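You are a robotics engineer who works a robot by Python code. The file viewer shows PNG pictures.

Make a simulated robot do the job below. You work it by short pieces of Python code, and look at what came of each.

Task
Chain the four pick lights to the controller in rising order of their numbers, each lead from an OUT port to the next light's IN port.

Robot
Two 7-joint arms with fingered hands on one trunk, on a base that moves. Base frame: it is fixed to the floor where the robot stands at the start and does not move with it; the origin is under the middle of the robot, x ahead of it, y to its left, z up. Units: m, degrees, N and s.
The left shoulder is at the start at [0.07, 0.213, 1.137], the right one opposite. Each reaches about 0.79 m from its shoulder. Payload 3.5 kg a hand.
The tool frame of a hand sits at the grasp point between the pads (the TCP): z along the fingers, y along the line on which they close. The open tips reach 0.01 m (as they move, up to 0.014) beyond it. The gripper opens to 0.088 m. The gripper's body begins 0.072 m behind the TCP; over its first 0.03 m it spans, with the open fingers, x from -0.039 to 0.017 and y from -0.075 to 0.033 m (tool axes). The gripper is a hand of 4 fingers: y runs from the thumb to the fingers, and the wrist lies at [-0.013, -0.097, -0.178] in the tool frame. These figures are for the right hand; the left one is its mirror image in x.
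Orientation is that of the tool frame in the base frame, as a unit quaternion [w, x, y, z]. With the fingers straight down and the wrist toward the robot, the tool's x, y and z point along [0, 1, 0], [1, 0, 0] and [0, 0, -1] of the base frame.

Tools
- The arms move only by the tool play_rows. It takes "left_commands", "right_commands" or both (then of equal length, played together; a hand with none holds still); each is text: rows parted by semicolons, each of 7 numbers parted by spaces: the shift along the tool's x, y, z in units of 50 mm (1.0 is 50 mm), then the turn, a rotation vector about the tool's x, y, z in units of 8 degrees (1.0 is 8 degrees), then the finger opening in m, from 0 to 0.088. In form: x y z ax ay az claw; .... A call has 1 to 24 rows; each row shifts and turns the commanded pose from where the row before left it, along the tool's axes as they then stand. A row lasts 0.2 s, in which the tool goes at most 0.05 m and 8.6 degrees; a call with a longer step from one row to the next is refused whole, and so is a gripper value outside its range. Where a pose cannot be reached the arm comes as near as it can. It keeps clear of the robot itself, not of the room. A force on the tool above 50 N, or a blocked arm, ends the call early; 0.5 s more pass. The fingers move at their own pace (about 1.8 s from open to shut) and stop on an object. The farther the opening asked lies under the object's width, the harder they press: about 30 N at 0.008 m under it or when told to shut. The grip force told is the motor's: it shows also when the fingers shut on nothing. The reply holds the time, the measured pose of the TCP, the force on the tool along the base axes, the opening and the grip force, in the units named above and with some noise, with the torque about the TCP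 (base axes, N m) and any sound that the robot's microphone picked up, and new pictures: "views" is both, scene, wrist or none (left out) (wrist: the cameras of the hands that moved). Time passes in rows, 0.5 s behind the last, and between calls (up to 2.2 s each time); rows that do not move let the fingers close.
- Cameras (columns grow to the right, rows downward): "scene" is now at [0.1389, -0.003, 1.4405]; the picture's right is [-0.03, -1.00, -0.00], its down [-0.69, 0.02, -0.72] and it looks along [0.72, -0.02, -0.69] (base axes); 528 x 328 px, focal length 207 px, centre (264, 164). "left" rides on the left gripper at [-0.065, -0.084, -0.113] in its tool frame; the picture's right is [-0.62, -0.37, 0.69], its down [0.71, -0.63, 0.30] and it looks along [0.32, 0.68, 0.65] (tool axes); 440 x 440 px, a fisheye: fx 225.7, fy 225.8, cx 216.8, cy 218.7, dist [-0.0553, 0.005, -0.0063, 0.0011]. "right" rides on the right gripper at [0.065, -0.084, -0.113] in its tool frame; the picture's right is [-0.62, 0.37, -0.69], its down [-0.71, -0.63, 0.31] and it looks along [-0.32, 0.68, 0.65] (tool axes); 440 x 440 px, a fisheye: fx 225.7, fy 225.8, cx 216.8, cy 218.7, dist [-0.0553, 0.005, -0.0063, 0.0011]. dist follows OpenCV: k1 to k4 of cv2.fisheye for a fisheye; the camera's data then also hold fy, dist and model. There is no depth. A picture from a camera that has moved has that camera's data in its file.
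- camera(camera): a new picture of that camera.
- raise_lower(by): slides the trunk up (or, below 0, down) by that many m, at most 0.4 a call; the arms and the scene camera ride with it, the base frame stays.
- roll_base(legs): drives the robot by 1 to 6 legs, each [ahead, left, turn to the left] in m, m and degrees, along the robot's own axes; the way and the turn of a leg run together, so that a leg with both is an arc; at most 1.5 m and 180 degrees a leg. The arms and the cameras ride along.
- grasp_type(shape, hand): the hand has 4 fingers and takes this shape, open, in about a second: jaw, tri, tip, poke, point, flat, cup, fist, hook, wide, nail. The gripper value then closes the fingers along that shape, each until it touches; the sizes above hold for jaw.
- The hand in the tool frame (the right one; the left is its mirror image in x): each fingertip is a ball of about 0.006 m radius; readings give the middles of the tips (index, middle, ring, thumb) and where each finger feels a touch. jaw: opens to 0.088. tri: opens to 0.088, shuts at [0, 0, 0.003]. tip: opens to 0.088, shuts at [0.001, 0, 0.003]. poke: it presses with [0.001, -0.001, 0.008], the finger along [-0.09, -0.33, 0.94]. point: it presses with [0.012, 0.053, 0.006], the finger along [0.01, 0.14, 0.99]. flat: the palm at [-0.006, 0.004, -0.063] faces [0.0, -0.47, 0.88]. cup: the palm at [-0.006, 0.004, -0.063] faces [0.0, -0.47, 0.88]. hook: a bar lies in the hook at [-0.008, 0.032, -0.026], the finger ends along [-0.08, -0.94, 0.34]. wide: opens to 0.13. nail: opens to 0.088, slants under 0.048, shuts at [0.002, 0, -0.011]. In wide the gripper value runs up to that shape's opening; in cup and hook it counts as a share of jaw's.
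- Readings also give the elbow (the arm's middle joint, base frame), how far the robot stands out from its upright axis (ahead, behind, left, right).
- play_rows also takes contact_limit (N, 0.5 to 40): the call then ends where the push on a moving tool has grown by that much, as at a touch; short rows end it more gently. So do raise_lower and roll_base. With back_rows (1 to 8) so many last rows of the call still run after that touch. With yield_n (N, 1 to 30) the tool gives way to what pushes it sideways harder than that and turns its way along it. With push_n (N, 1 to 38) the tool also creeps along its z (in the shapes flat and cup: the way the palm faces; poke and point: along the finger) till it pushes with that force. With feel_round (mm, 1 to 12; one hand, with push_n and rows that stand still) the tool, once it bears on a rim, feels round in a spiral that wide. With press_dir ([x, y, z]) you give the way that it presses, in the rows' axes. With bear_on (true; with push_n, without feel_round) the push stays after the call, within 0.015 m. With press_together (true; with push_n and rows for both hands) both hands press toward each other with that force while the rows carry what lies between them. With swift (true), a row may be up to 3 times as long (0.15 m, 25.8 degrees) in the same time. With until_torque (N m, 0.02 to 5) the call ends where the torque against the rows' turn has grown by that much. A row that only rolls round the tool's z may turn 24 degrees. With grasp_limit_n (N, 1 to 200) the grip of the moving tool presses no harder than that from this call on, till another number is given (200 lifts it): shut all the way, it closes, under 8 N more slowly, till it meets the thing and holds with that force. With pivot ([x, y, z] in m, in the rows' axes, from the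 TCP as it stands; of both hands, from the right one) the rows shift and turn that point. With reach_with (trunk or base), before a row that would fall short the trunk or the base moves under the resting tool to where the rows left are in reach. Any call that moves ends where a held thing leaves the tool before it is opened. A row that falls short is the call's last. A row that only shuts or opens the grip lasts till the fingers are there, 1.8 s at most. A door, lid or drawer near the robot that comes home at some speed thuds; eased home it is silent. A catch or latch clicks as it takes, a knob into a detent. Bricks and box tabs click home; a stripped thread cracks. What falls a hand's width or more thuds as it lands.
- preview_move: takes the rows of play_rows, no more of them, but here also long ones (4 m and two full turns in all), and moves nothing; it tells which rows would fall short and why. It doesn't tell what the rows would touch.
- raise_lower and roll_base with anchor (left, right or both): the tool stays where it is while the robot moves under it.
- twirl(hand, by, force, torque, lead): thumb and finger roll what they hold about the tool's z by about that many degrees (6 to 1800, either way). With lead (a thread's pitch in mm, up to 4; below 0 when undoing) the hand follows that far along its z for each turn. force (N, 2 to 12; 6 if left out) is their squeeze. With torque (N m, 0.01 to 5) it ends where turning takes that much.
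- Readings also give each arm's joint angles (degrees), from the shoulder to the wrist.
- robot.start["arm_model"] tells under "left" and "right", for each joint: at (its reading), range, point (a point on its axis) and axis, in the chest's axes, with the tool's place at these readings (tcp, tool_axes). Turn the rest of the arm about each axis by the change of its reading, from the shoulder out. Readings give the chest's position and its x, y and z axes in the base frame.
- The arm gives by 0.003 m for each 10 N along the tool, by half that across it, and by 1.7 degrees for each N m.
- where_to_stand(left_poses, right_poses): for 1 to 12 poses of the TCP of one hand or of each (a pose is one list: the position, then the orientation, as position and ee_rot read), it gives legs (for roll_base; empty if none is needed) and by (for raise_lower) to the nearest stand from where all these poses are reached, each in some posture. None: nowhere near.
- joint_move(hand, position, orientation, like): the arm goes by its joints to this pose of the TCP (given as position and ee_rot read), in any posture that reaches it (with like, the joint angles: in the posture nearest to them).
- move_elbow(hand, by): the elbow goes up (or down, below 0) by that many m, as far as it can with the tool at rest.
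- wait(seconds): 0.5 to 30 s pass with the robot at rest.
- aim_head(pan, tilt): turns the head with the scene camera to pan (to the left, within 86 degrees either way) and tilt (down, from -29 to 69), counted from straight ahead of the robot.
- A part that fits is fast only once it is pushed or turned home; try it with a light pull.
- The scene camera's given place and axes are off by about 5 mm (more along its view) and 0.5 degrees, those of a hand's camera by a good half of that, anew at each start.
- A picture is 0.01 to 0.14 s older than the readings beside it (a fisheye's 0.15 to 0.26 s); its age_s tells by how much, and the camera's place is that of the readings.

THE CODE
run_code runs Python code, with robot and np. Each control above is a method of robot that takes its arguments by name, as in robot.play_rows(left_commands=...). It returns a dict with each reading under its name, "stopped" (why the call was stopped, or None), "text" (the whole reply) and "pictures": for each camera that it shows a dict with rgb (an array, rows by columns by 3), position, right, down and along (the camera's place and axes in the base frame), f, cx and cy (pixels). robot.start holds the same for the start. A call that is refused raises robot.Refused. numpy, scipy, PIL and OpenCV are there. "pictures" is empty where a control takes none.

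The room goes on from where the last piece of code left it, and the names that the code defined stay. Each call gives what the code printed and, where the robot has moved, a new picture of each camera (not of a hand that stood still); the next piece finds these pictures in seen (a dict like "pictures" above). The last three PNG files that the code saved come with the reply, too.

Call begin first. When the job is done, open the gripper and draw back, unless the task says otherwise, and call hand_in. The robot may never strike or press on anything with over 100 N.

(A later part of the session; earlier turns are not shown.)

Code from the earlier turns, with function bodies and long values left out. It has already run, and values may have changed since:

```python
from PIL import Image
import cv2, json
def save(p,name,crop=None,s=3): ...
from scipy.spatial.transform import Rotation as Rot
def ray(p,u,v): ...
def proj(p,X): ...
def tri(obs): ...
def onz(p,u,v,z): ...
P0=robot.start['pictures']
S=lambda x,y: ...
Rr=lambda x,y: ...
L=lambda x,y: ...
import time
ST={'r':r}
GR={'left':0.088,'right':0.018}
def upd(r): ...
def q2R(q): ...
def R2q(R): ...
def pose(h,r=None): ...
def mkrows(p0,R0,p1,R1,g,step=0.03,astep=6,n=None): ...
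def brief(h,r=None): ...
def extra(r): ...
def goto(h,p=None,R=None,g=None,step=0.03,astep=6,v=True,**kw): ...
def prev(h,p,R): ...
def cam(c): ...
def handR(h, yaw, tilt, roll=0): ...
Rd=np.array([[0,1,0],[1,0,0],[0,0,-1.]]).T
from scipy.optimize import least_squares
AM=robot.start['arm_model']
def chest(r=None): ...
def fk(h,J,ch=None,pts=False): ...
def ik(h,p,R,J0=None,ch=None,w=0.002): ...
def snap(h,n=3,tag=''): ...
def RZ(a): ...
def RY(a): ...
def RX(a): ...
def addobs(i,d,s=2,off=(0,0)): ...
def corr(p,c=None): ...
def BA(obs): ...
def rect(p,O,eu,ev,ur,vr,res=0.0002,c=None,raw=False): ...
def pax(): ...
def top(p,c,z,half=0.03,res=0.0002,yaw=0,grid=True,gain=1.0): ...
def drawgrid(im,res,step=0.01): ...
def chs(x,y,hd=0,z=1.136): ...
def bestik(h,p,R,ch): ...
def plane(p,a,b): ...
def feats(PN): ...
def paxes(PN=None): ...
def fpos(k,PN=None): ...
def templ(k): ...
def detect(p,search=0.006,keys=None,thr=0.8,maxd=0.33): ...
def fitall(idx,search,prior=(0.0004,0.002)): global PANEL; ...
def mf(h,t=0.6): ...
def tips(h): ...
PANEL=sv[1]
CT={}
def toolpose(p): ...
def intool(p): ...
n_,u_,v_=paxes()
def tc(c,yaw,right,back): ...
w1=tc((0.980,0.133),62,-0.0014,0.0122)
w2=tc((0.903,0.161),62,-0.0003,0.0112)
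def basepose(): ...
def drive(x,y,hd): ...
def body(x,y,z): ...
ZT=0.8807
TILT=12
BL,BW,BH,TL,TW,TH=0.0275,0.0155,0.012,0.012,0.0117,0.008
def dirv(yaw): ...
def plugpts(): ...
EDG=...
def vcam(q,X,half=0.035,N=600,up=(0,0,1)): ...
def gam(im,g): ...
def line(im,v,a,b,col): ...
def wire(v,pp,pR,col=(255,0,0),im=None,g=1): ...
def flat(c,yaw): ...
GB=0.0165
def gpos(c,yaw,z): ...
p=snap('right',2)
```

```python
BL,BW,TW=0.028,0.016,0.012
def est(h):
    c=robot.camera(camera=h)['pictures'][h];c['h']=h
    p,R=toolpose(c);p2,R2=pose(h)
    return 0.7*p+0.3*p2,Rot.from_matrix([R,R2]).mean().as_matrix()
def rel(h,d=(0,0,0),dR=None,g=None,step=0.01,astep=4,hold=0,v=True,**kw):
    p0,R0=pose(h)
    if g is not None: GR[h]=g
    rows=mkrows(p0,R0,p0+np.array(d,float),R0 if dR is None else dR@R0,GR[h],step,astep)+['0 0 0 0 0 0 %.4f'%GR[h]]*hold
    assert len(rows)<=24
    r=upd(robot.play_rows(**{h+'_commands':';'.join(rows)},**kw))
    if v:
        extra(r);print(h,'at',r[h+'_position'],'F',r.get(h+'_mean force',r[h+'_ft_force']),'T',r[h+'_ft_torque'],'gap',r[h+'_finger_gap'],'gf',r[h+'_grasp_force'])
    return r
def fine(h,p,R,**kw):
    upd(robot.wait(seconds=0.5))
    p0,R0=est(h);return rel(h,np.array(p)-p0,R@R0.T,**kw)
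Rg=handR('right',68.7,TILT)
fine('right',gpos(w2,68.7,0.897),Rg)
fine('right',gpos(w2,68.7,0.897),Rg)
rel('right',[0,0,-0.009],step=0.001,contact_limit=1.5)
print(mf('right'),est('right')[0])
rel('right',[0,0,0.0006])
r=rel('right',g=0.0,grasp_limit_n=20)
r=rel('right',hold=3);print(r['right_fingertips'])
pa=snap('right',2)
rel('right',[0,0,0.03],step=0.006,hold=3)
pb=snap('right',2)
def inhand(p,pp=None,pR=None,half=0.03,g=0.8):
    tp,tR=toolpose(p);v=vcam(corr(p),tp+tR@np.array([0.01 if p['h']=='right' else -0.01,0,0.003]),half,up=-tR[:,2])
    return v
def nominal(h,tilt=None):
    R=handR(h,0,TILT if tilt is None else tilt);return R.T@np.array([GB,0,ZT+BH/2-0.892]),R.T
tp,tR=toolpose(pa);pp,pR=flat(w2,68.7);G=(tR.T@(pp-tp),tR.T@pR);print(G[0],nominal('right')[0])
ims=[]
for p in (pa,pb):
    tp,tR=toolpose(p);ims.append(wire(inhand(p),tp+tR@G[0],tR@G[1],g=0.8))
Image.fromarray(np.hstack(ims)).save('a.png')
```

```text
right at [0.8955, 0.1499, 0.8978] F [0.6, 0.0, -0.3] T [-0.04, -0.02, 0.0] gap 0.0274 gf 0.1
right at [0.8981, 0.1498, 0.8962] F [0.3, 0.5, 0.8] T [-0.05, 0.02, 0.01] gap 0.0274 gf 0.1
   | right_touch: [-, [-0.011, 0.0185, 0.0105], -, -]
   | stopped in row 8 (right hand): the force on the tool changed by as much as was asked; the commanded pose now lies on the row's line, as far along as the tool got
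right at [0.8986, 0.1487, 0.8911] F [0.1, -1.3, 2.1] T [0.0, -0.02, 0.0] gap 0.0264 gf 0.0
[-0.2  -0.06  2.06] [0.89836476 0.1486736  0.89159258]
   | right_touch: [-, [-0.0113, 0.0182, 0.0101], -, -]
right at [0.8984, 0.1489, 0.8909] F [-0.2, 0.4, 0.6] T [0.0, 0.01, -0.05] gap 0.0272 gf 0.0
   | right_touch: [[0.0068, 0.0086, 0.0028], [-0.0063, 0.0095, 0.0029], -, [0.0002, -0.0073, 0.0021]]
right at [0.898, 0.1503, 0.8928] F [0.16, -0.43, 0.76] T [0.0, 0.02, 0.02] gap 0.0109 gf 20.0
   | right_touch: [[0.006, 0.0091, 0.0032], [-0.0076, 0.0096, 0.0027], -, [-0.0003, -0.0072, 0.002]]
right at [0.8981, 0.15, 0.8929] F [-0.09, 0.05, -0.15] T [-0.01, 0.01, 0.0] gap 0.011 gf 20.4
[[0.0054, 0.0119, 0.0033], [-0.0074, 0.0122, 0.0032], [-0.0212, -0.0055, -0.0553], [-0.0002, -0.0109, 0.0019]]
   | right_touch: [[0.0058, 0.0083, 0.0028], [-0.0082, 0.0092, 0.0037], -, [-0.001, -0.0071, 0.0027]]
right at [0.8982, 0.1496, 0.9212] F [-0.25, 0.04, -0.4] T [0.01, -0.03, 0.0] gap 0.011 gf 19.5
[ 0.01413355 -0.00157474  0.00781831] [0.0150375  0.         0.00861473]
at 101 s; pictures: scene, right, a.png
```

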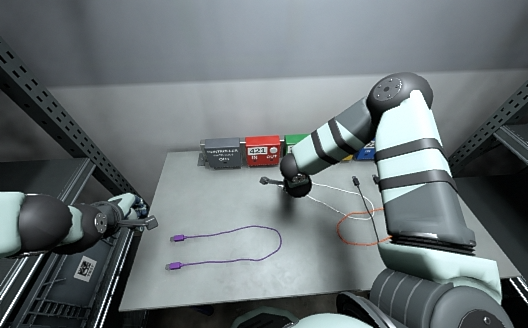

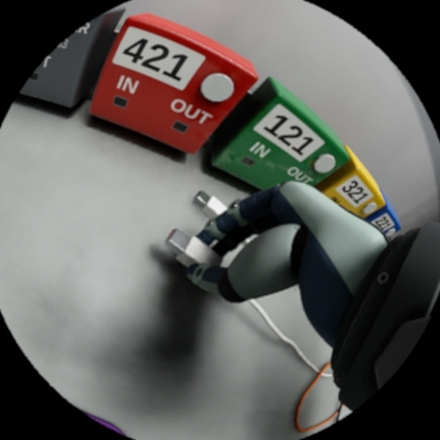

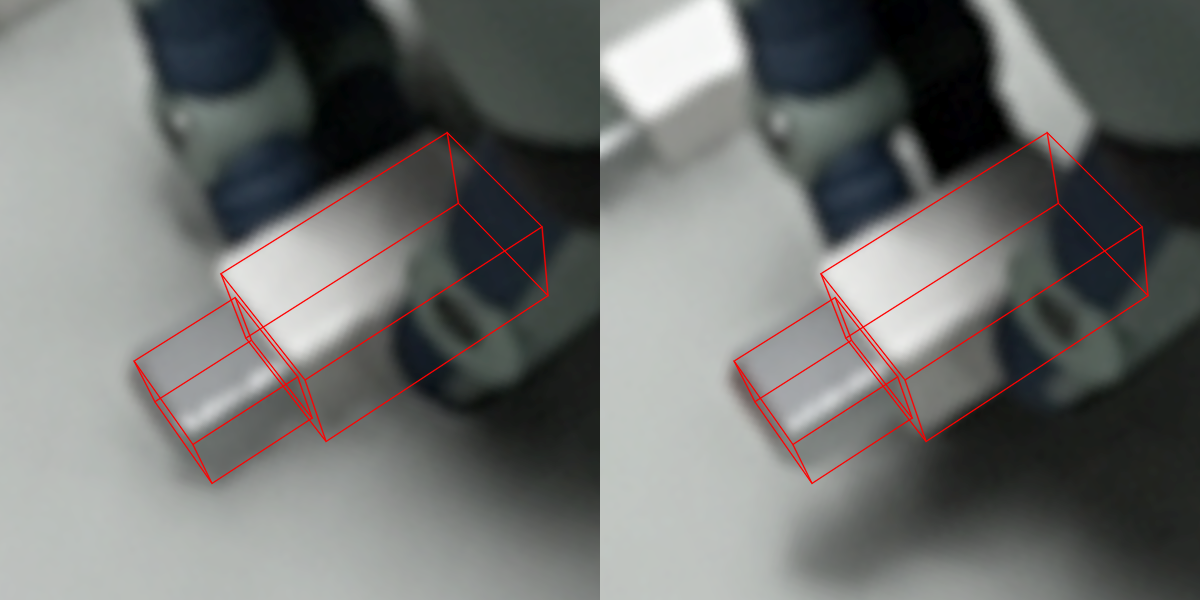

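```python
tgt=(0.87,0.27);yw=15
print(ik('right',gpos(tgt,yw,0.9),handR('right',yw,TILT)))
prev('right',gpos(tgt,yw,0.92),handR('right',yw,TILT))
```

```text
(array([106., -18.,  30.,  80.,  69., -22.,  97.]), np.float64(0.0), np.float64(0.0))
every row is in reach
right fingertips at the last pose, as now bent (base frame): [[0.878, 0.26, 0.919], [0.864, 0.255, 0.916], [0.836, 0.263, 0.97], [0.863, 0.279, 0.918]]
at 101 s; pictures: scene
```

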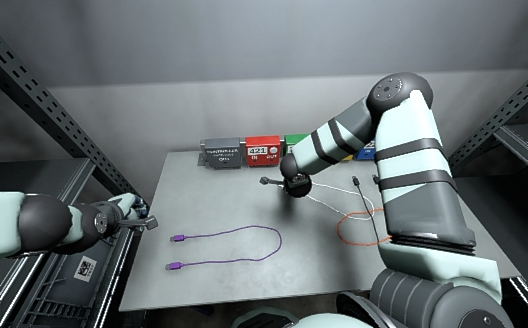

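```python
def place(h,c,yaw,tilt=None,R=None):
    R=handR(h,yaw,TILT if tilt is None else tilt) if R is None else R
    goto(h,gpos(c,yaw,0.92),R,step=0.015,astep=4)
    goto(h,gpos(c,yaw,0.897),R,step=0.008)
    rel(h,[0,0,-0.009],step=0.001,contact_limit=1.5)
    rel(h,g=0.028);rel(h,[0,0,0.04],step=0.01)
place('right',tgt,yw)
p=snap('right',2)
Image.fromarray(top(p,tgt,ZT+BH,yaw=yw,res=0.0001)).save('a.png')
```

```text
| right_touch: [[0.0084, 0.0079, 0.0026], [-0.008, 0.0081, 0.0032], -, [0.0, -0.0078, 0.0025]]
right at [0.8666 0.2696 0.9211] err mm [-1.   0.2  1.1] deg 0.7 F [-1.0, 0.7, -0.3] gap 0.0097 J [107.9, -14.4, 35.8, 81.4, 75.2, -19.9, 94.7] None
   | right_touch: [[0.0083, 0.0078, 0.0031], [-0.008, 0.0085, 0.0037], -, [-0.0007, -0.008, 0.0027]]
right at [0.8694 0.2689 0.8951] err mm [ 1.8 -0.5 -1.9] deg 0.5 F [0.5, 0.0, -0.7] gap 0.0097 J [104.1, -14.5, 34.2, 78.9, 73.3, -18.2, 95.6] None
   | right_touch: [[0.007, 0.008, 0.0029], [-0.0079, 0.008, 0.0012], -, [-0.0014, -0.0074, 0.0022]]
   | stopped in row 8 (right hand): the force on the tool changed by as much as was asked; the commanded pose now lies on the row's line, as far along as the tool got
right at [0.8688, 0.2683, 0.8924] F [0.6, 0.3, 0.3] T [0.0, -0.02, 0.02] gap 0.0099 gf 20.1
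   | right_touch: [-, [-0.0102, 0.0229, 0.0096], -, -]
right at [0.8698, 0.2664, 0.8915] F [-0.17, -0.16, 0.51] T [-0.08, -0.01, 0.01] gap 0.029 gf 0.1
right at [0.868, 0.2664, 0.9317] F [0.7, 0.2, 0.9] T [-0.01, -0.02, 0.0] gap 0.0269 gf 0.1
at 112 s; pictures: scene, right, a.png
```

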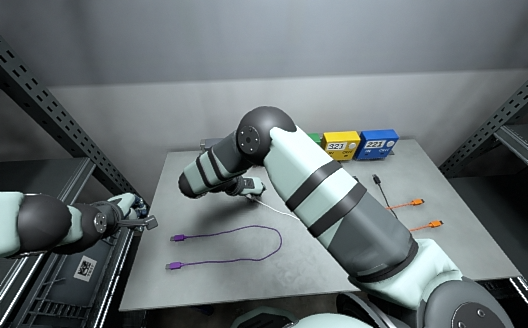

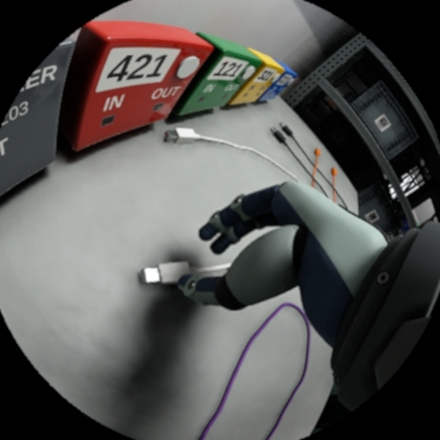

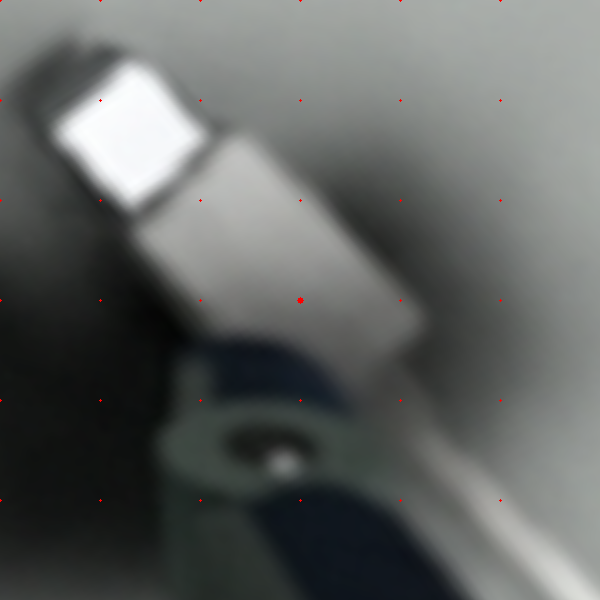

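```python
print(onz(corr(p),182,133,ZT+BH))
goto('right',[0.90,0.20,0.96],handR('right',70,TILT))
p=snap('right',2)
Image.fromarray(top(p,w1,ZT+BH,half=0.08,yaw=4,res=0.0002)).save('a.png')
```

```text
[0.99313915 0.15146895 0.8927    ]
right at [0.9013 0.2019 0.9588] err mm [ 1.3  1.9 -1.2] deg 0.2 F [-0.1, 0.0, 0.0] gap 0.0269 J [127.2, 9.3, 22.9, 119.0, 43.6, 23.3, 51.2] None
at 115 s; pictures: scene, right, a.png
```

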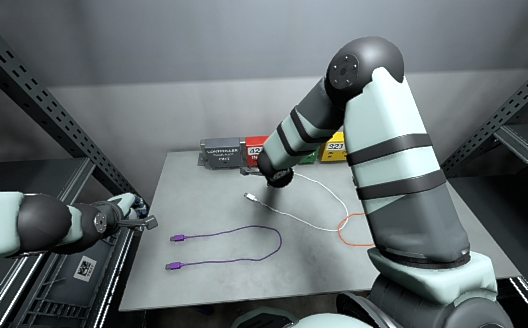

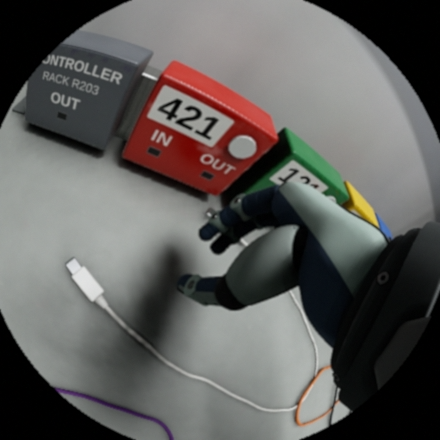

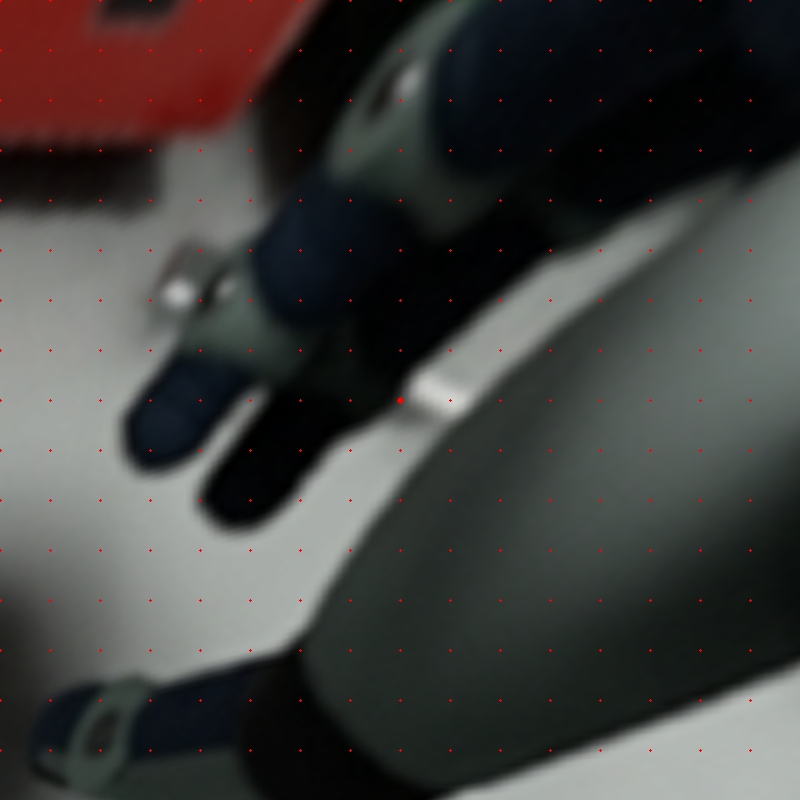

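```python
goto('right',[0.94,0.08,0.95],handR('right',75,TILT))
p=snap('right',2)
w1=(0.985,0.143)
Image.fromarray(np.hstack([top(p,w1,ZT+BH,half=0.06,yaw=4,res=0.0002),top(p,w1,ZT+BH,half=0.03,yaw=65,res=0.0001)])).save('a.png')
```

```text
right at [0.9381 0.0805 0.9501] err mm [-1.9  0.5  0.1] deg 0.4 F [0.3, -0.3, 0.1] gap 0.0269 J [133.6, 32.9, 4.3, 119.1, 22.0, 28.8, 14.0] None
at 118 s; pictures: scene, right, a.png
```

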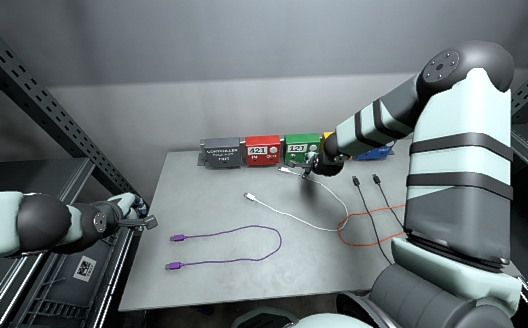

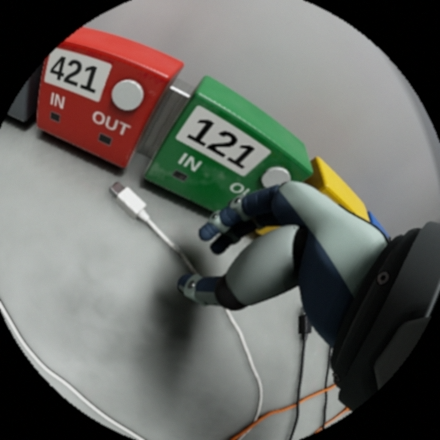

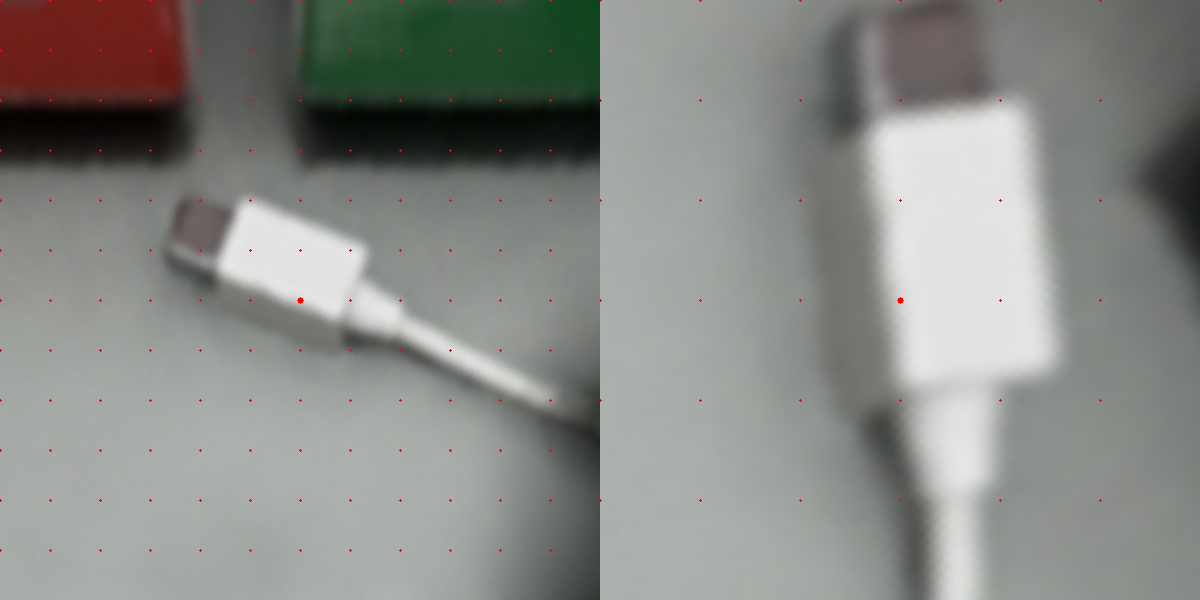

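```python
Image.fromarray(top(p,(0.95,0.05),ZT+0.002,half=0.12,yaw=0,res=0.0003)).save('a.png')
goto('right',[0.94,0.05,0.93],handR('right',90,0,-5),g=0.003)
p=snap('right',2)
Image.fromarray(top(p,(0.95,0.05),ZT+0.002,half=0.12,yaw=0,res=0.0003)).save('b.png')
print(ST['r']['right_fingertips'])
```

```text
right at [0.9431 0.0497 0.9323] err mm [ 3.1 -0.3  2.3] deg 0.4 F [-0.3, 0.4, 0.8] gap 0.0035 J [131.0, 31.9, -1.9, 118.4, 13.8, 34.8, -8.0] None
[[0.0068, 0.0073, 0.004], [-0.0068, 0.0071, 0.0032], [-0.0204, -0.0042, -0.0461], [0.0, -0.0075, 0.003]]
at 120 s; pictures: scene, right, a.png, b.png
```

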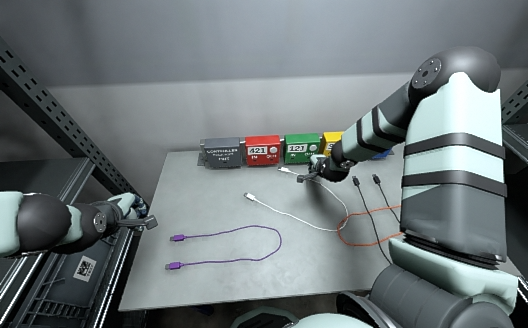

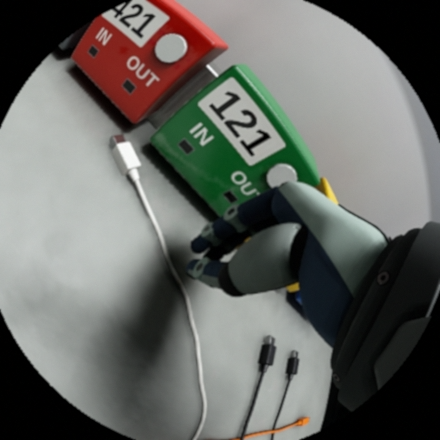

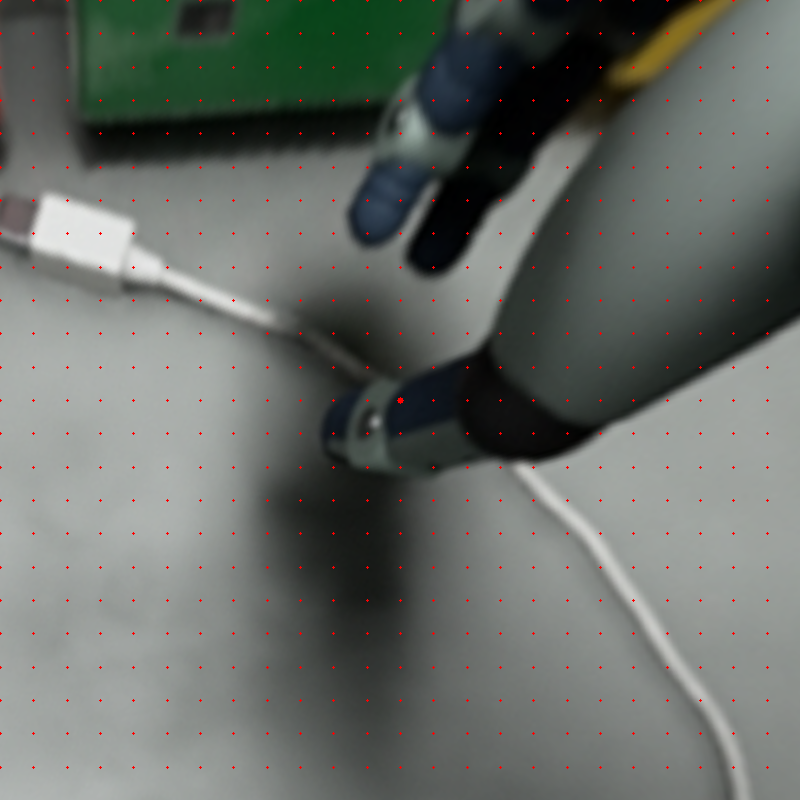

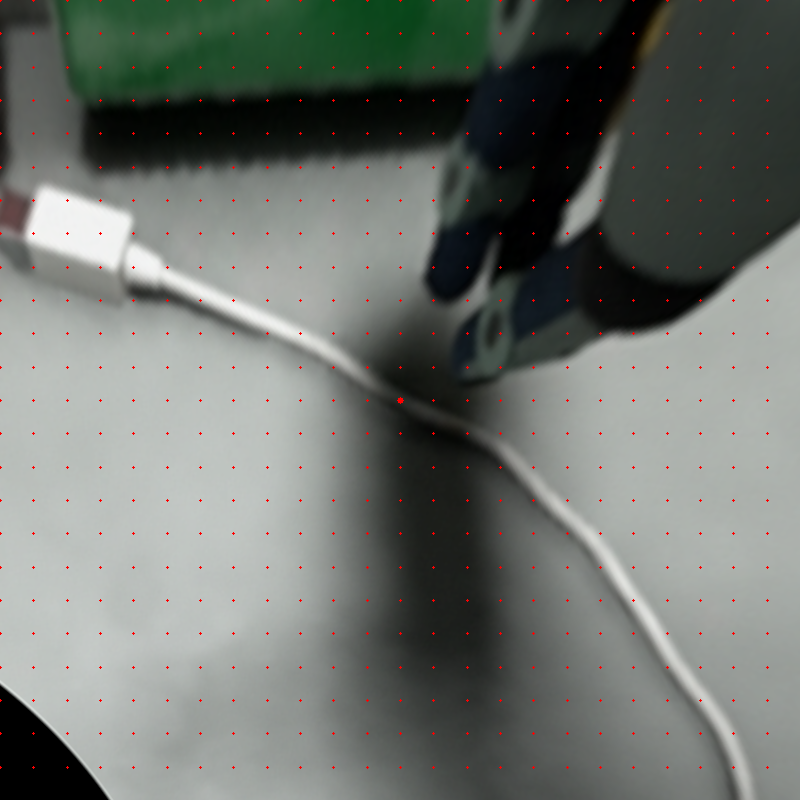

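```python
Rr_=handR('right',90,0,-5)
goto('right',[0.979,0.060,0.92],Rr_,step=0.01,contact_limit=4)
fine('right',[0.979,0.060,0.896],Rr_,contact_limit=3)
rel('right',[0,0,-0.009],step=0.001,contact_limit=1.5)
rel('right',[0,0,0.0008])
rel('right',[-0.07,-0.005,0],step=0.005,contact_limit=6)
p=snap('right',2)
Image.fromarray(top(p,(0.95,0.07),ZT+BH,half=0.12,yaw=0,res=0.0003)).save('a.png')
```

```text
right at [0.9786 0.0586 0.9167] err mm [-0.4 -1.4 -3.3] deg 0.3 F [-0.9, -0.1, 0.1] gap 0.0019 J [125.0, 30.2, 1.1, 108.7, 13.2, 30.0, -7.4] None
right at [0.979, 0.0607, 0.8968] F [-0.7, 0.0, -0.7] T [-0.02, -0.03, 0.0] gap 0.0019 gf 0.1
   | stopped in row 9 (right hand): the force on the tool changed by as much as was asked; the commanded pose now lies on the row's line, as far along as the tool got
right at [0.9784, 0.06, 0.8921] F [-0.6, -0.8, 0.4] T [0.0, -0.02, 0.01] gap 0.0019 gf 0.1
right at [0.9774, 0.0607, 0.8927] F [-0.5, -0.4, -0.5] T [-0.03, 0.01, 0.01] gap 0.0019 gf 0.1
right at [0.9073, 0.0558, 0.8928] F [1.2, 0.1, 0.6] T [-0.02, -0.01, 0.02] gap 0.0019 gf 0.0
at 130 s; pictures: scene, right, a.png
```

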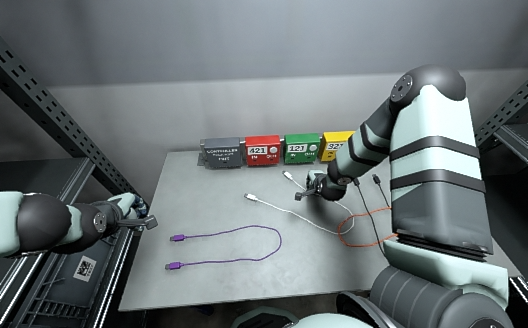

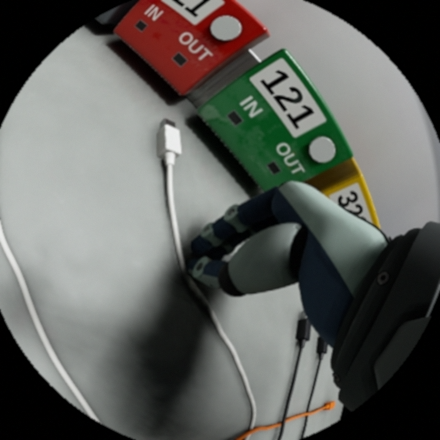

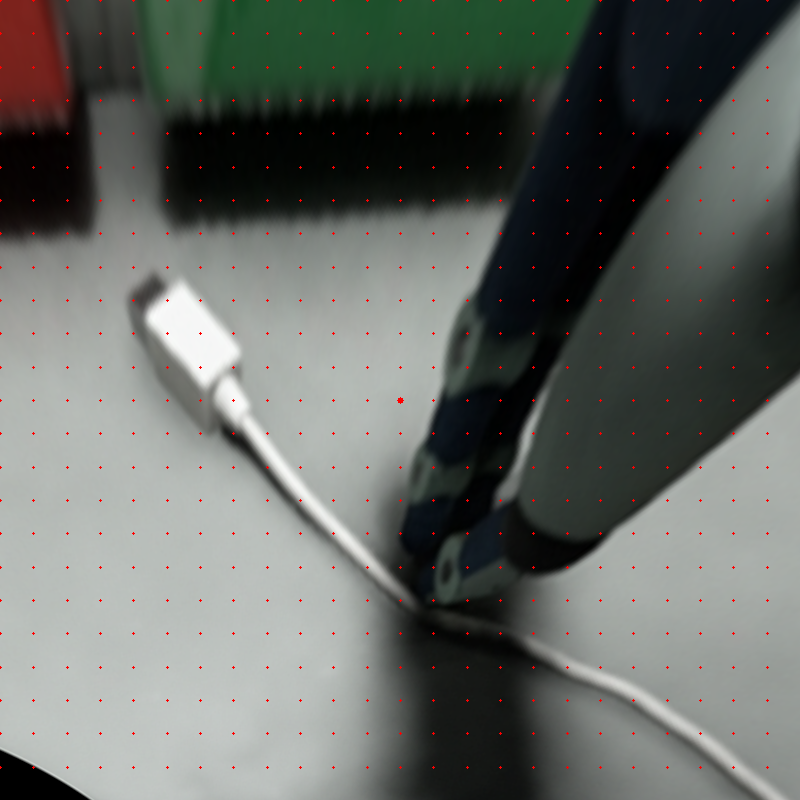

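```python
rel('right',[-0.03,0,0],step=0.005,contact_limit=6)
rel('right',[0.008,0,0.005]);rel('right',[0,0,0.04])
goto('right',[0.90,0.09,0.94],handR('right',45,TILT),g=0.028)
p=snap('right',2)
Image.fromarray(top(p,(0.95,0.12),ZT+BH,half=0.05,yaw=30,res=0.000125)).save('a.png')
```

```text
right at [0.8774, 0.0555, 0.8927] F [0.6, 0.4, -0.1] T [-0.03, -0.01, 0.0] gap 0.0026 gf 0.1
right at [0.8837, 0.0544, 0.8977] F [0.0, -0.4, 0.8] T [-0.01, -0.03, -0.01] gap 0.0026 gf 0.1
right at [0.8862, 0.055, 0.9379] F [0.8, 0.2, -0.1] T [-0.01, 0.01, -0.05] gap 0.0026 gf 0.0
right at [0.8985 0.0901 0.9392] err mm [-1.5  0.1 -0.8] deg 0.1 F [0.3, 0.5, 0.1] gap 0.0277 J [125.5, 14.4, 15.1, 122.5, 50.3, 21.6, 71.5] None
at 137 s; pictures: scene, right, a.png
```

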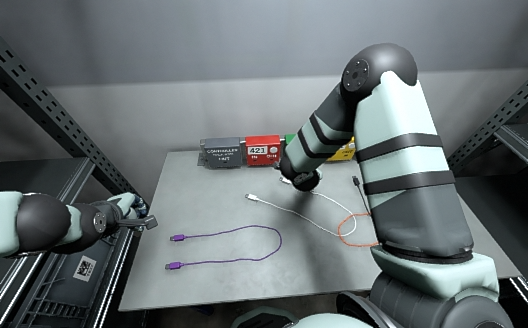

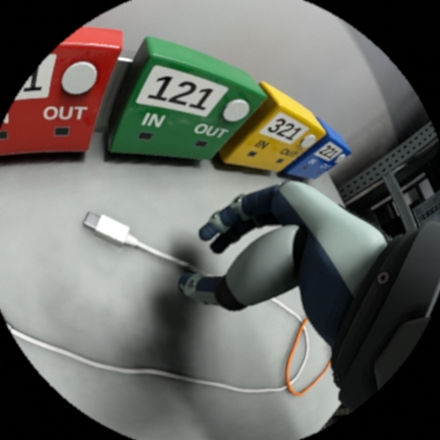

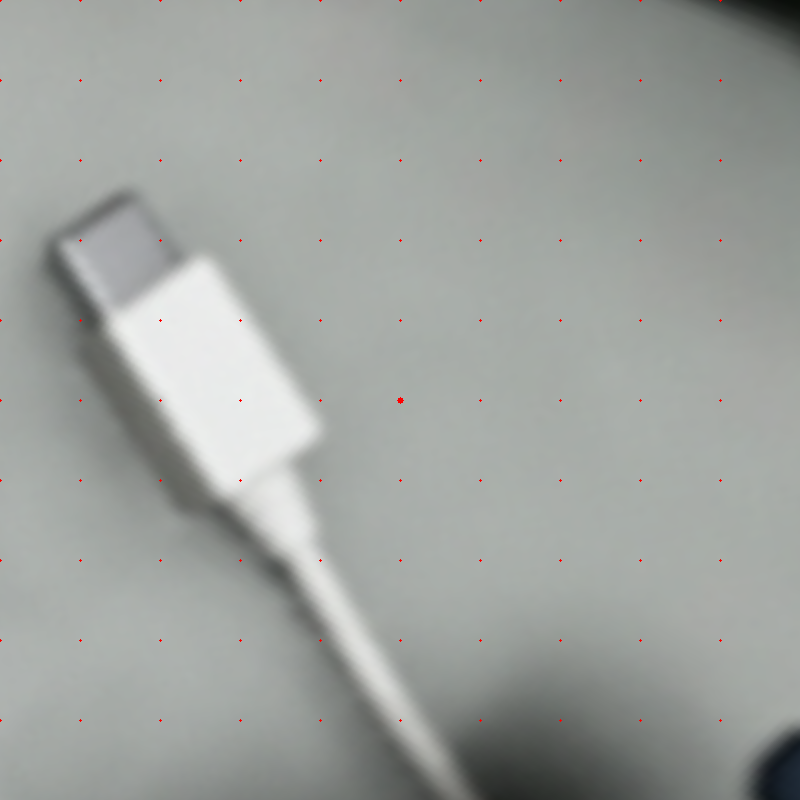

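```python
def fromtop(c,yaw,res,N,FL,FR,BL_,BR_):
    f=(np.array(FL)+FR)/2;b=(np.array(BL_)+BR_)/2;m=(f+b)/2
    cc=tc(c,yaw,(m[0]-N/2)*res,(m[1]-N/2)*res);d=f-b
    return cc,yaw+np.degrees(np.arctan2(-d[0],-d[1]))
w1,y1=fromtop((0.95,0.12),30,0.000125,800,(103,323),(207,255),(218,500),(325,432));print(w1,y1)
GRASP={}
def pick(h,c,yaw,tilt=None,force=20,lift=0.03):
    Rg=handR(h,yaw,TILT if tilt is None else tilt)
    goto(h,gpos(c,yaw,0.925),Rg,g=0.028,step=0.015,astep=5)
    fine(h,gpos(c,yaw,0.90),Rg,v=False)
    fine(h,gpos(c,yaw,0.897),Rg,v=False)
    rel(h,[0,0,-0.009],step=0.001,contact_limit=1.5)
    rel(h,[0,0,0.0006],v=False)
    rel(h,g=0.0,grasp_limit_n=force,v=False)
    pa=snap(h,2)
    rel(h,[0,0,lift],step=0.006,hold=3)
    pb=snap(h,2)
    tp,tR=toolpose(pa);pp,pR=flat(c,yaw);G=(tR.T@(pp-tp),tR.T@pR);print(G[0],nominal(h)[0])
    GRASP[h]=G
    ims=[]
    for p in (pa,pb):
        tp,tR=toolpose(p);ims.append(wire(inhand(p),tp+tR@G[0],tR@G[1],g=0.8))
    Image.fromarray(np.hstack(ims)).save('a.png')
pick('right',w1,y1)
```

```text
[0.94076382 0.14162253] 63.35259628743063
right at [0.9396 0.1418 0.9247] err mm [-0.   2.4 -0.3] deg 0.3 F [0.3, 0.5, 0.1] gap 0.0277 J [122.3, 14.9, 14.3, 112.6, 37.1, 24.9, 46.6] None
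   | right_touch: [-, [-0.0117, 0.0175, 0.0091], -, -]
   | stopped in row 9 (right hand): the force on the tool changed by as much as was asked; the commanded pose now lies on the row's line, as far along as the tool got
right at [0.939, 0.1408, 0.8917] F [0.2, 1.0, 1.8] T [-0.04, -0.04, 0.04] gap 0.028 gf 0.0
   | right_touch: [[0.0065, 0.0072, 0.0026], [-0.0062, 0.0079, 0.0035], -, [0.0008, -0.0071, 0.0017]]
right at [0.9392, 0.1391, 0.9219] F [0.24, 0.16, -0.12] T [0.03, -0.01, -0.02] gap 0.011 gf 19.5
[0.01390473 0.00099994 0.00990052] [0.0150375  0.         0.00861473]
at 148 s; pictures: scene, right, a.png
```

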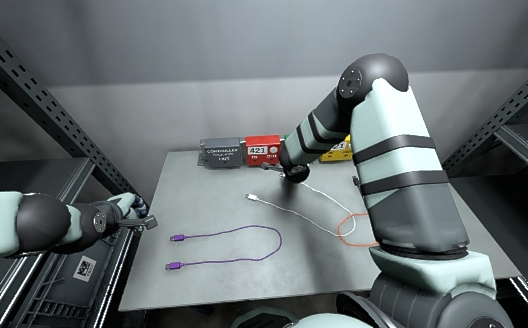

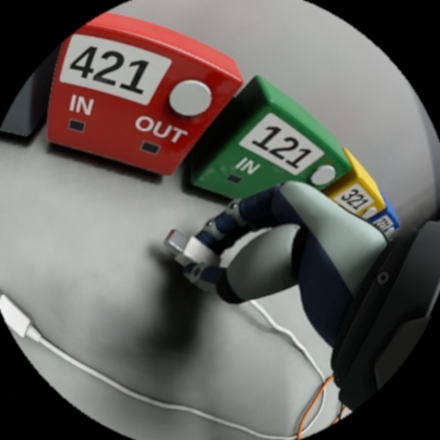

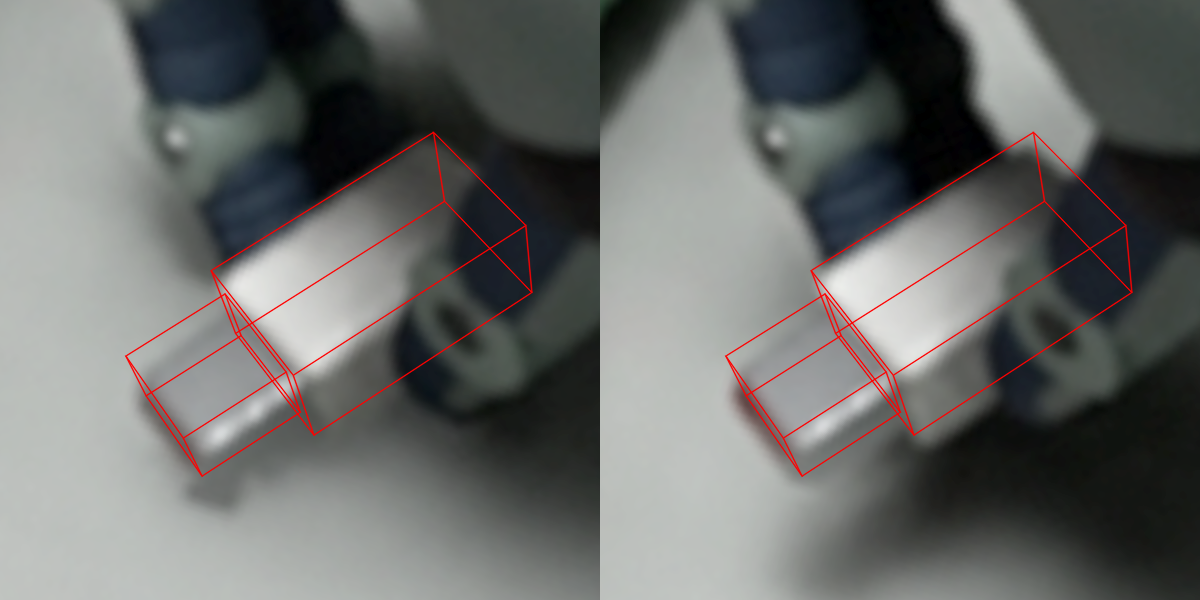

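```python
n_,u_,v_=paxes();YAW=PANEL[3]
def toolfor(h,port,gapd,off=(0,0),dR=np.eye(3)):
    # tool pose that puts the tongue's tip gapd before the port (off: right, down)
    G=GRASP[h];pR=dR@RZ(YAW);pp=fpos(port)-n_*gapd+off[0]*u_+off[1]*v_-pR[:,0]*TL
    R=pR@G[1].T;return pp-R@G[0],R
pt,Rt=toolfor('right','Gin',0.045)
goto('right',[0.93,0.125,0.935],step=0.01)
goto('right',pt,Rt,step=0.01,astep=4)
HS=np.array([[0,0,0,.016],[-.005,.02,-.028,.022],[-.02,.015,-.035,.022],[-.01,.01,-.06,.03],[0,-.025,-.04,.022],[-.01,-.02,-.085,.035],[-.013,-.05,-.115,.048],[-.013,-.075,-.15,.045],[-.013,-.097,-.178,.05],[.065,-.088,-.12,.028],[.035,-.075,-.125,.02]])
def spheres(h,J,ch=None):
    p,R=fk(h,J,ch);P=fk(h,J,ch,pts=True);S=HS.copy()
    if h=='left':S[:,0]*=-1
    out=[np.c_[p+S[:,:3]@R.T,S[:,3]]]
    for a,b,r,n in [(P[5],P[4],.048,2),(P[4],P[3],.052,6),(P[3],P[1],.06,5)]:
        out.append(np.c_[np.linspace(a,b,n),np.full(n,r)])
    return np.vstack(out)
def envclear(S):
    d=(S[:,:3]-PANEL[:3]);a=-(d@n_)-0.005;b=d[:,2]-0.085
    pan=np.where((a>0)&(b>0),np.hypot(a,b),np.maximum(a,b))-S[:,3]
    return np.c_[S[:,2]-ZT-S[:,3],pan,0.67-S[:,1]-S[:,3],S[:,1]+0.63-S[:,3]]
def mutual(A,B): return np.linalg.norm(A[:,None,:3]-B[None,:,:3],axis=2)-A[:,None,3]-B[None,:,3]
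def camof(h,p,R):
    t,Rm=CT[h];c=dict(P0[h]);c['h']=h;c['position']=p+R@t;c['right'],c['down'],c['along']=(R@Rm).T;return c
def observer(h,port,others,az=55,el=15,seeds=6,ch=None,J0=None):
    T=fpos(port)-n_*0.015;sg=1 if h=='left' else -1
    want=(RZ(YAW-sg*az)@RY(el))[:,0]
    rg=np.array(AM[h]['range']);Jc=np.array(ST['r'][h+'_joint angles'] if J0 is None else J0)
    OS=np.vstack(others);aim=np.array([280 if h=='left' else 154,190.])
    def f(J):
        p,R=fk(h,J,ch);S=spheres(h,J,ch);c=camof(h,p,R);d=T-c['position'];D=np.linalg.norm(d)
        uv=proj(c,T)
        return np.r_[np.maximum(0,0.03-envclear(S)).ravel()*200,np.maximum(0,0.03-mutual(S,OS).min(1))*200,(d/D-want)*4,(D-0.1)*12,(uv-aim)/110,np.maximum(0,abs(uv[0]-aim[0]-sg*40)-70)/15,(J-Jc)/400]
    rs=[];rng=np.random.default_rng(0)
    for s in range(seeds):
        J=np.clip(Jc+(rng.normal(0,30,7) if s else 0),rg[:,0]+13,rg[:,1]-13)
        o=least_squares(f,J,bounds=(rg[:,0]+12,rg[:,1]-12),x_scale=30,max_nfev=60);rs.append((o.cost,o.x))
    rs.sort(key=lambda x:x[0])
    for cst,J in rs[:3]:
        p,R=fk(h,J,ch);S=spheres(h,J,ch);c=camof(h,p,R);d=T-c['position']
        print('cost %.2f'%cst,J.round(),'tcp',p.round(3),'cam',c['position'].round(3),'D %.3f'%np.linalg.norm(d),'uv',proj(c,T).round(),'clear',envclear(S).min(0).round(3),mutual(S,OS).min().round(3),'z',R[:,2].round(2),'y',R[:,1].round(2))
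    return rs[0][1]
def insertspheres(h,port):
    out=[]
    for gd in [0.045,-0.012]:
        J=ik(h,*toolfor(h,port,gd),w=0.0002)[0];out.append(spheres(h,J))
    return out
t0=time.time();Jo=observer('left','Gin',insertspheres('right','Gin')+[spheres('right',ST['r']['right_joint angles'])]);print(time.time()-t0,ST['r']['left_joint angles'])
```

```text
| right_touch: [[0.0071, 0.0085, 0.0033], [-0.0061, 0.0072, 0.0033], -, [0.0006, -0.0077, 0.0027]]
right at [0.9311 0.1261 0.9355] err mm [1.1 1.1 0.5] deg 0.0 F [-0.7, 0.0, 0.0] gap 0.011 J [125.7, 17.0, 12.4, 116.9, 36.1, 26.5, 45.4] None
   | right_touch: [[0.0081, 0.0074, 0.0035], [-0.0072, 0.008, 0.0036], -, [0.0007, -0.0077, 0.0021]]
right at [0.9478 0.1078 0.9328] err mm [-0.7 -1.9 -0.8] deg 0.2 F [-0.5, 0.0, -0.8] gap 0.0109 J [113.2, 6.1, 21.9, 88.1, 65.1, -15.9, 90.0] None
cost 2.03 [ 78.  -8.  42.  52. -28.   0. -15.] tcp [0.939 0.199 0.927] cam [0.831 0.259 1.021] D 0.247 uv [271. 207.] clear [0.03  0.03  0.132 0.813] 0.043 z [ 0.12 -0.84 -0.53] y [ 0.97 -0.01  0.23]
cost 2.12 [ 77.  -2.  55.  62. -16.   6. -25.] tcp [0.941 0.209 0.926] cam [0.832 0.254 1.029] D 0.246 uv [290. 205.] clear [0.03  0.03  0.106 0.823] 0.036 z [ 0.18 -0.81 -0.56] y [0.98 0.09 0.18]
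cost 2.29 [ 88.  -6.  41.  70. -16.  22. -12.] tcp [0.943 0.231 0.926] cam [0.828 0.249 1.03 ] D 0.247 uv [322. 199.] clear [0.03  0.029 0.118 0.845] 0.035 z [ 0.29 -0.7  -0.65] y [0.96 0.19 0.22]
2.9189977645874023 [153.4, 14.2, 23.6, 135.5, 27.9, 14.8, 5.9]
at 154 s; pictures: scene, right
```

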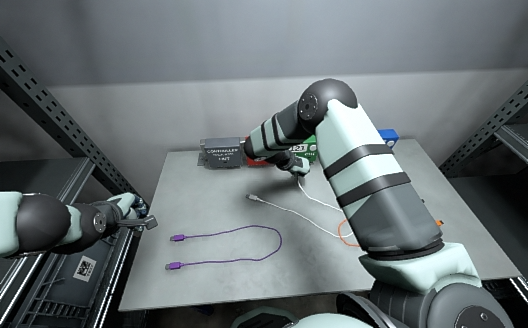

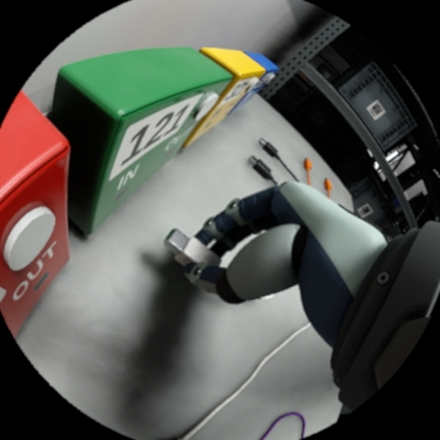

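```python
OTH=insertspheres('right','Gin')+[spheres('right',ST['r']['right_joint angles'])]
for j7 in [-150,-90,60,110,150]:
    print(j7);observer('left','Gin',OTH,seeds=3,J0=[70,0,20,60,0,20,j7])
```

```text
-150
cost 1.95 [ 68.  -6.  64.  46. -18. -15. -37.] tcp [0.938 0.187 0.927] cam [0.832 0.259 1.014] D 0.244 uv [252. 211.] clear [0.03  0.03  0.133 0.801] 0.033 z [ 0.06 -0.86 -0.51] y [ 0.95 -0.1   0.28]
cost 2.34 [ 83.  -1.  46.  69. -34.  21. -95.] tcp [0.961 0.248 0.962] cam [0.806 0.268 0.962] D 0.256 uv [308. 168.] clear [0.055 0.03  0.097 0.857] 0.03 z [ 0.7  -0.24 -0.67] y [ 0.48 -0.54  0.69]
cost 3.03 [  84.  -11.   33.   51.  -50.  -39. -160.] tcp [0.859 0.164 0.963] cam [0.861 0.319 0.942] D 0.252 uv [355. 324.] clear [0.037 0.113 0.141 0.778] 0.03 z [ 0.58 -0.78 -0.24] y [-0.81 -0.56 -0.17]
-90
cost 1.91 [ 68.  -7.  63.  44. -20. -16. -36.] tcp [0.938 0.185 0.927] cam [0.832 0.259 1.013] D 0.243 uv [250. 213.] clear [0.03  0.03  0.137 0.799] 0.032 z [ 0.06 -0.87 -0.49] y [ 0.95 -0.1   0.29]
cost 1.91 [ 68.  -7.  60.  43. -21. -16. -34.] tcp [0.938 0.185 0.927] cam [0.832 0.259 1.013] D 0.243 uv [250. 213.] clear [0.03  0.03  0.139 0.799] 0.032 z [ 0.06 -0.87 -0.49] y [ 0.95 -0.1   0.29]
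cost 2.20 [ 80.  -9.  47.  46. -16. -22. -16.] tcp [0.926 0.206 0.926] cam [0.849 0.274 1.044] D 0.253 uv [250. 179.] clear [0.03  0.029 0.135 0.82 ] 0.03 z [-0.15 -0.78 -0.61] y [ 0.97 -0.23  0.05]
60
cost 1.31 [ 69.  -8.  64.  61. -12. -27.  96.] tcp [0.85  0.082 0.968] cam [0.884 0.234 0.973] D 0.178 uv [390. 112.] clear [0.029 0.098 0.142 0.696] 0.029 z [ 0.38 -0.84  0.39] y [-0.2  -0.48 -0.85]
cost 1.92 [ 71. -10.  46.  40. -31. -12. -19.] tcp [0.938 0.184 0.927] cam [0.832 0.259 1.014] D 0.243 uv [250. 213.] clear [0.03  0.03  0.15  0.798] 0.031 z [ 0.06 -0.87 -0.49] y [ 0.95 -0.09  0.29]
cost 2.33 [ 76.  -1.  71.  75.   7.  13. 123.] tcp [0.937 0.194 0.948] cam [0.87  0.33  0.986] D 0.263 uv [249. 263.] clear [0.03  0.058 0.102 0.793] 0.029 z [ 0.92 -0.39  0.03] y [-0.17 -0.46 -0.87]
110
cost 1.30 [ 75. -11.  52.  62. -24. -21. 109.] tcp [0.853 0.081 0.966] cam [0.881 0.234 0.974] D 0.180 uv [390. 122.] clear [0.029 0.101 0.152 0.695] 0.029 z [ 0.42 -0.84  0.35] y [-0.2  -0.47 -0.86]
cost 1.31 [ 74. -11.  53.  62. -23. -21. 108.] tcp [0.853 0.08  0.967] cam [0.881 0.233 0.974] D 0.180 uv [391. 120.] clear [0.029 0.101 0.153 0.694] 0.029 z [ 0.42 -0.83  0.36] y [-0.2  -0.47 -0.86]
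cost 2.75 [ 83.  -3.  47.  73. -21.  16.  69.] tcp [0.93  0.199 0.965] cam [0.873 0.32  1.045] D 0.273 uv [255. 244.] clear [0.028 0.063 0.107 0.813] 0.029 z [ 0.51 -0.84  0.21] y [ 0.53  0.11 -0.84]
150
cost 1.40 [ 79.  -5.  56.  72. -12. -16. 109.] tcp [0.851 0.109 0.958] cam [0.871 0.262 0.979] D 0.208 uv [390. 170.] clear [0.029 0.109 0.12  0.723] 0.029 z [ 0.5  -0.84  0.22] y [-0.27 -0.39 -0.88]
cost 2.57 [ 80.  -9.  37.  60. -33.  15.  44.] tcp [0.943 0.198 0.959] cam [0.865 0.299 1.048] D 0.263 uv [255. 255.] clear [0.029 0.037 0.132 0.812] 0.03 z [ 0.32 -0.94  0.08] y [ 0.84  0.24 -0.48]
cost 2.84 [ 83.  -2.  47.  74. -22.  14.  80.] tcp [0.93  0.203 0.967] cam [0.878 0.334 1.033] D 0.277 uv [252. 241.] clear [0.028 0.064 0.102 0.817] 0.029 z [ 0.57 -0.77  0.27] y [ 0.41 -0.02 -0.91]
at 154 s; pictures: none, as the robot has not moved
```

```python
def pathcheck(h,way,n=6):
    o='left' if h=='right' else 'right';OS=spheres(o,ST['r'][o+'_joint angles'])
    p0,R0=pose(h);J=ST['r'][h+'_joint angles'];worst=np.full(5,9.);we=0
    for p1,R1 in way:
        rv=Rot.from_matrix(R0.T@R1).as_rotvec()
        for t in np.linspace(0,1,n+1)[1:]:
            J,ep,ea=ik(h,p0+(np.array(p1)-p0)*t,R0@Rot.from_rotvec(rv*t).as_matrix(),J,w=0.0005);S=spheres(h,J)
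            worst=np.minimum(worst,np.r_[envclear(S).min(0),mutual(S,OS).min()]);we=max(we,ep+ea)
        p0,R0=np.array(p1),R1
    print('clear table,panel,L,R,other',worst.round(3),'ikerr',we,J)
po,Ro=fk('left',[77,-2,55,62,-16,6,-25])
way=[(po+[-0.10,0.16,0.05],Ro),(po+[-0.03,0.05,0.01],Ro),(po,Ro)]
pathcheck('left',way)
goto('left',*way[0],g=0.003);goto('left',*way[1],step=0.015);goto('left',*way[2],step=0.01,contact_limit=5)
pl=snap('left',4);pr=snap('right',3)
def held(h,p):
    tp,tR=toolpose(p);G=GRASP[h];return tp+tR@G[0],tR@G[1]
pp,pR=held('right',pr)
vl=vcam(corr(pl),pp+pR[:,0]*0.02,0.05,800);vr=inhand(pr)
Image.fromarray(wire(vl,pp,pR,g=0.7)).save('a.png');Image.fromarray(np.hstack([gam(vr['rgb'],.8),wire(vr,pp,pR,g=0.8)])).save('b.png')
Image.fromarray(gam(vl['rgb'],.7)).save('c.png')
```

```text
clear table,panel,L,R,other [ 0.028  0.038 -0.088  0.812  0.038] ikerr 0 [ 67.   2.  76.  63.  -4.   3. -44.]
   | right_touch: [[0.0081, 0.0078, 0.003], [-0.0072, 0.008, 0.0033], -, [0.0015, -0.0077, 0.0022]]
left at [0.8359 0.367  0.9741] err mm [-0.9  0.6 -0.8] deg 0.3 F [-0.4, 0.2, 0.4] gap 0.0044 J [97.9, 26.2, 34.3, 99.0, -32.7, 7.0, -28.6] None
   | right_touch: [[0.0066, 0.0065, 0.0029], [-0.007, 0.0074, 0.0033], -, [-0.002, -0.0079, 0.0018]]
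left at [0.9081 0.253  0.9356] err mm [ 1.3 -3.4  0.7] deg 0.1 F [0.6, 0.6, 0.2] gap 0.0044 J [86.3, 4.5, 42.5, 76.2, -25.8, 11.3, -19.7] None
   | right_touch: [[0.0083, 0.0073, 0.0037], [-0.0053, 0.0082, 0.0026], -, [-0.0005, -0.0084, 0.0023]]
left at [0.9377 0.2099 0.9245] err mm [ 0.9  3.5 -0.4] deg 0.4 F [-0.3, -0.6, 1.0] gap 0.0044 J [81.7, -4.8, 44.8, 62.6, -21.5, 8.8, -16.0] None
at 163 s; pictures: scene, left, a.png, b.png, c.png
```

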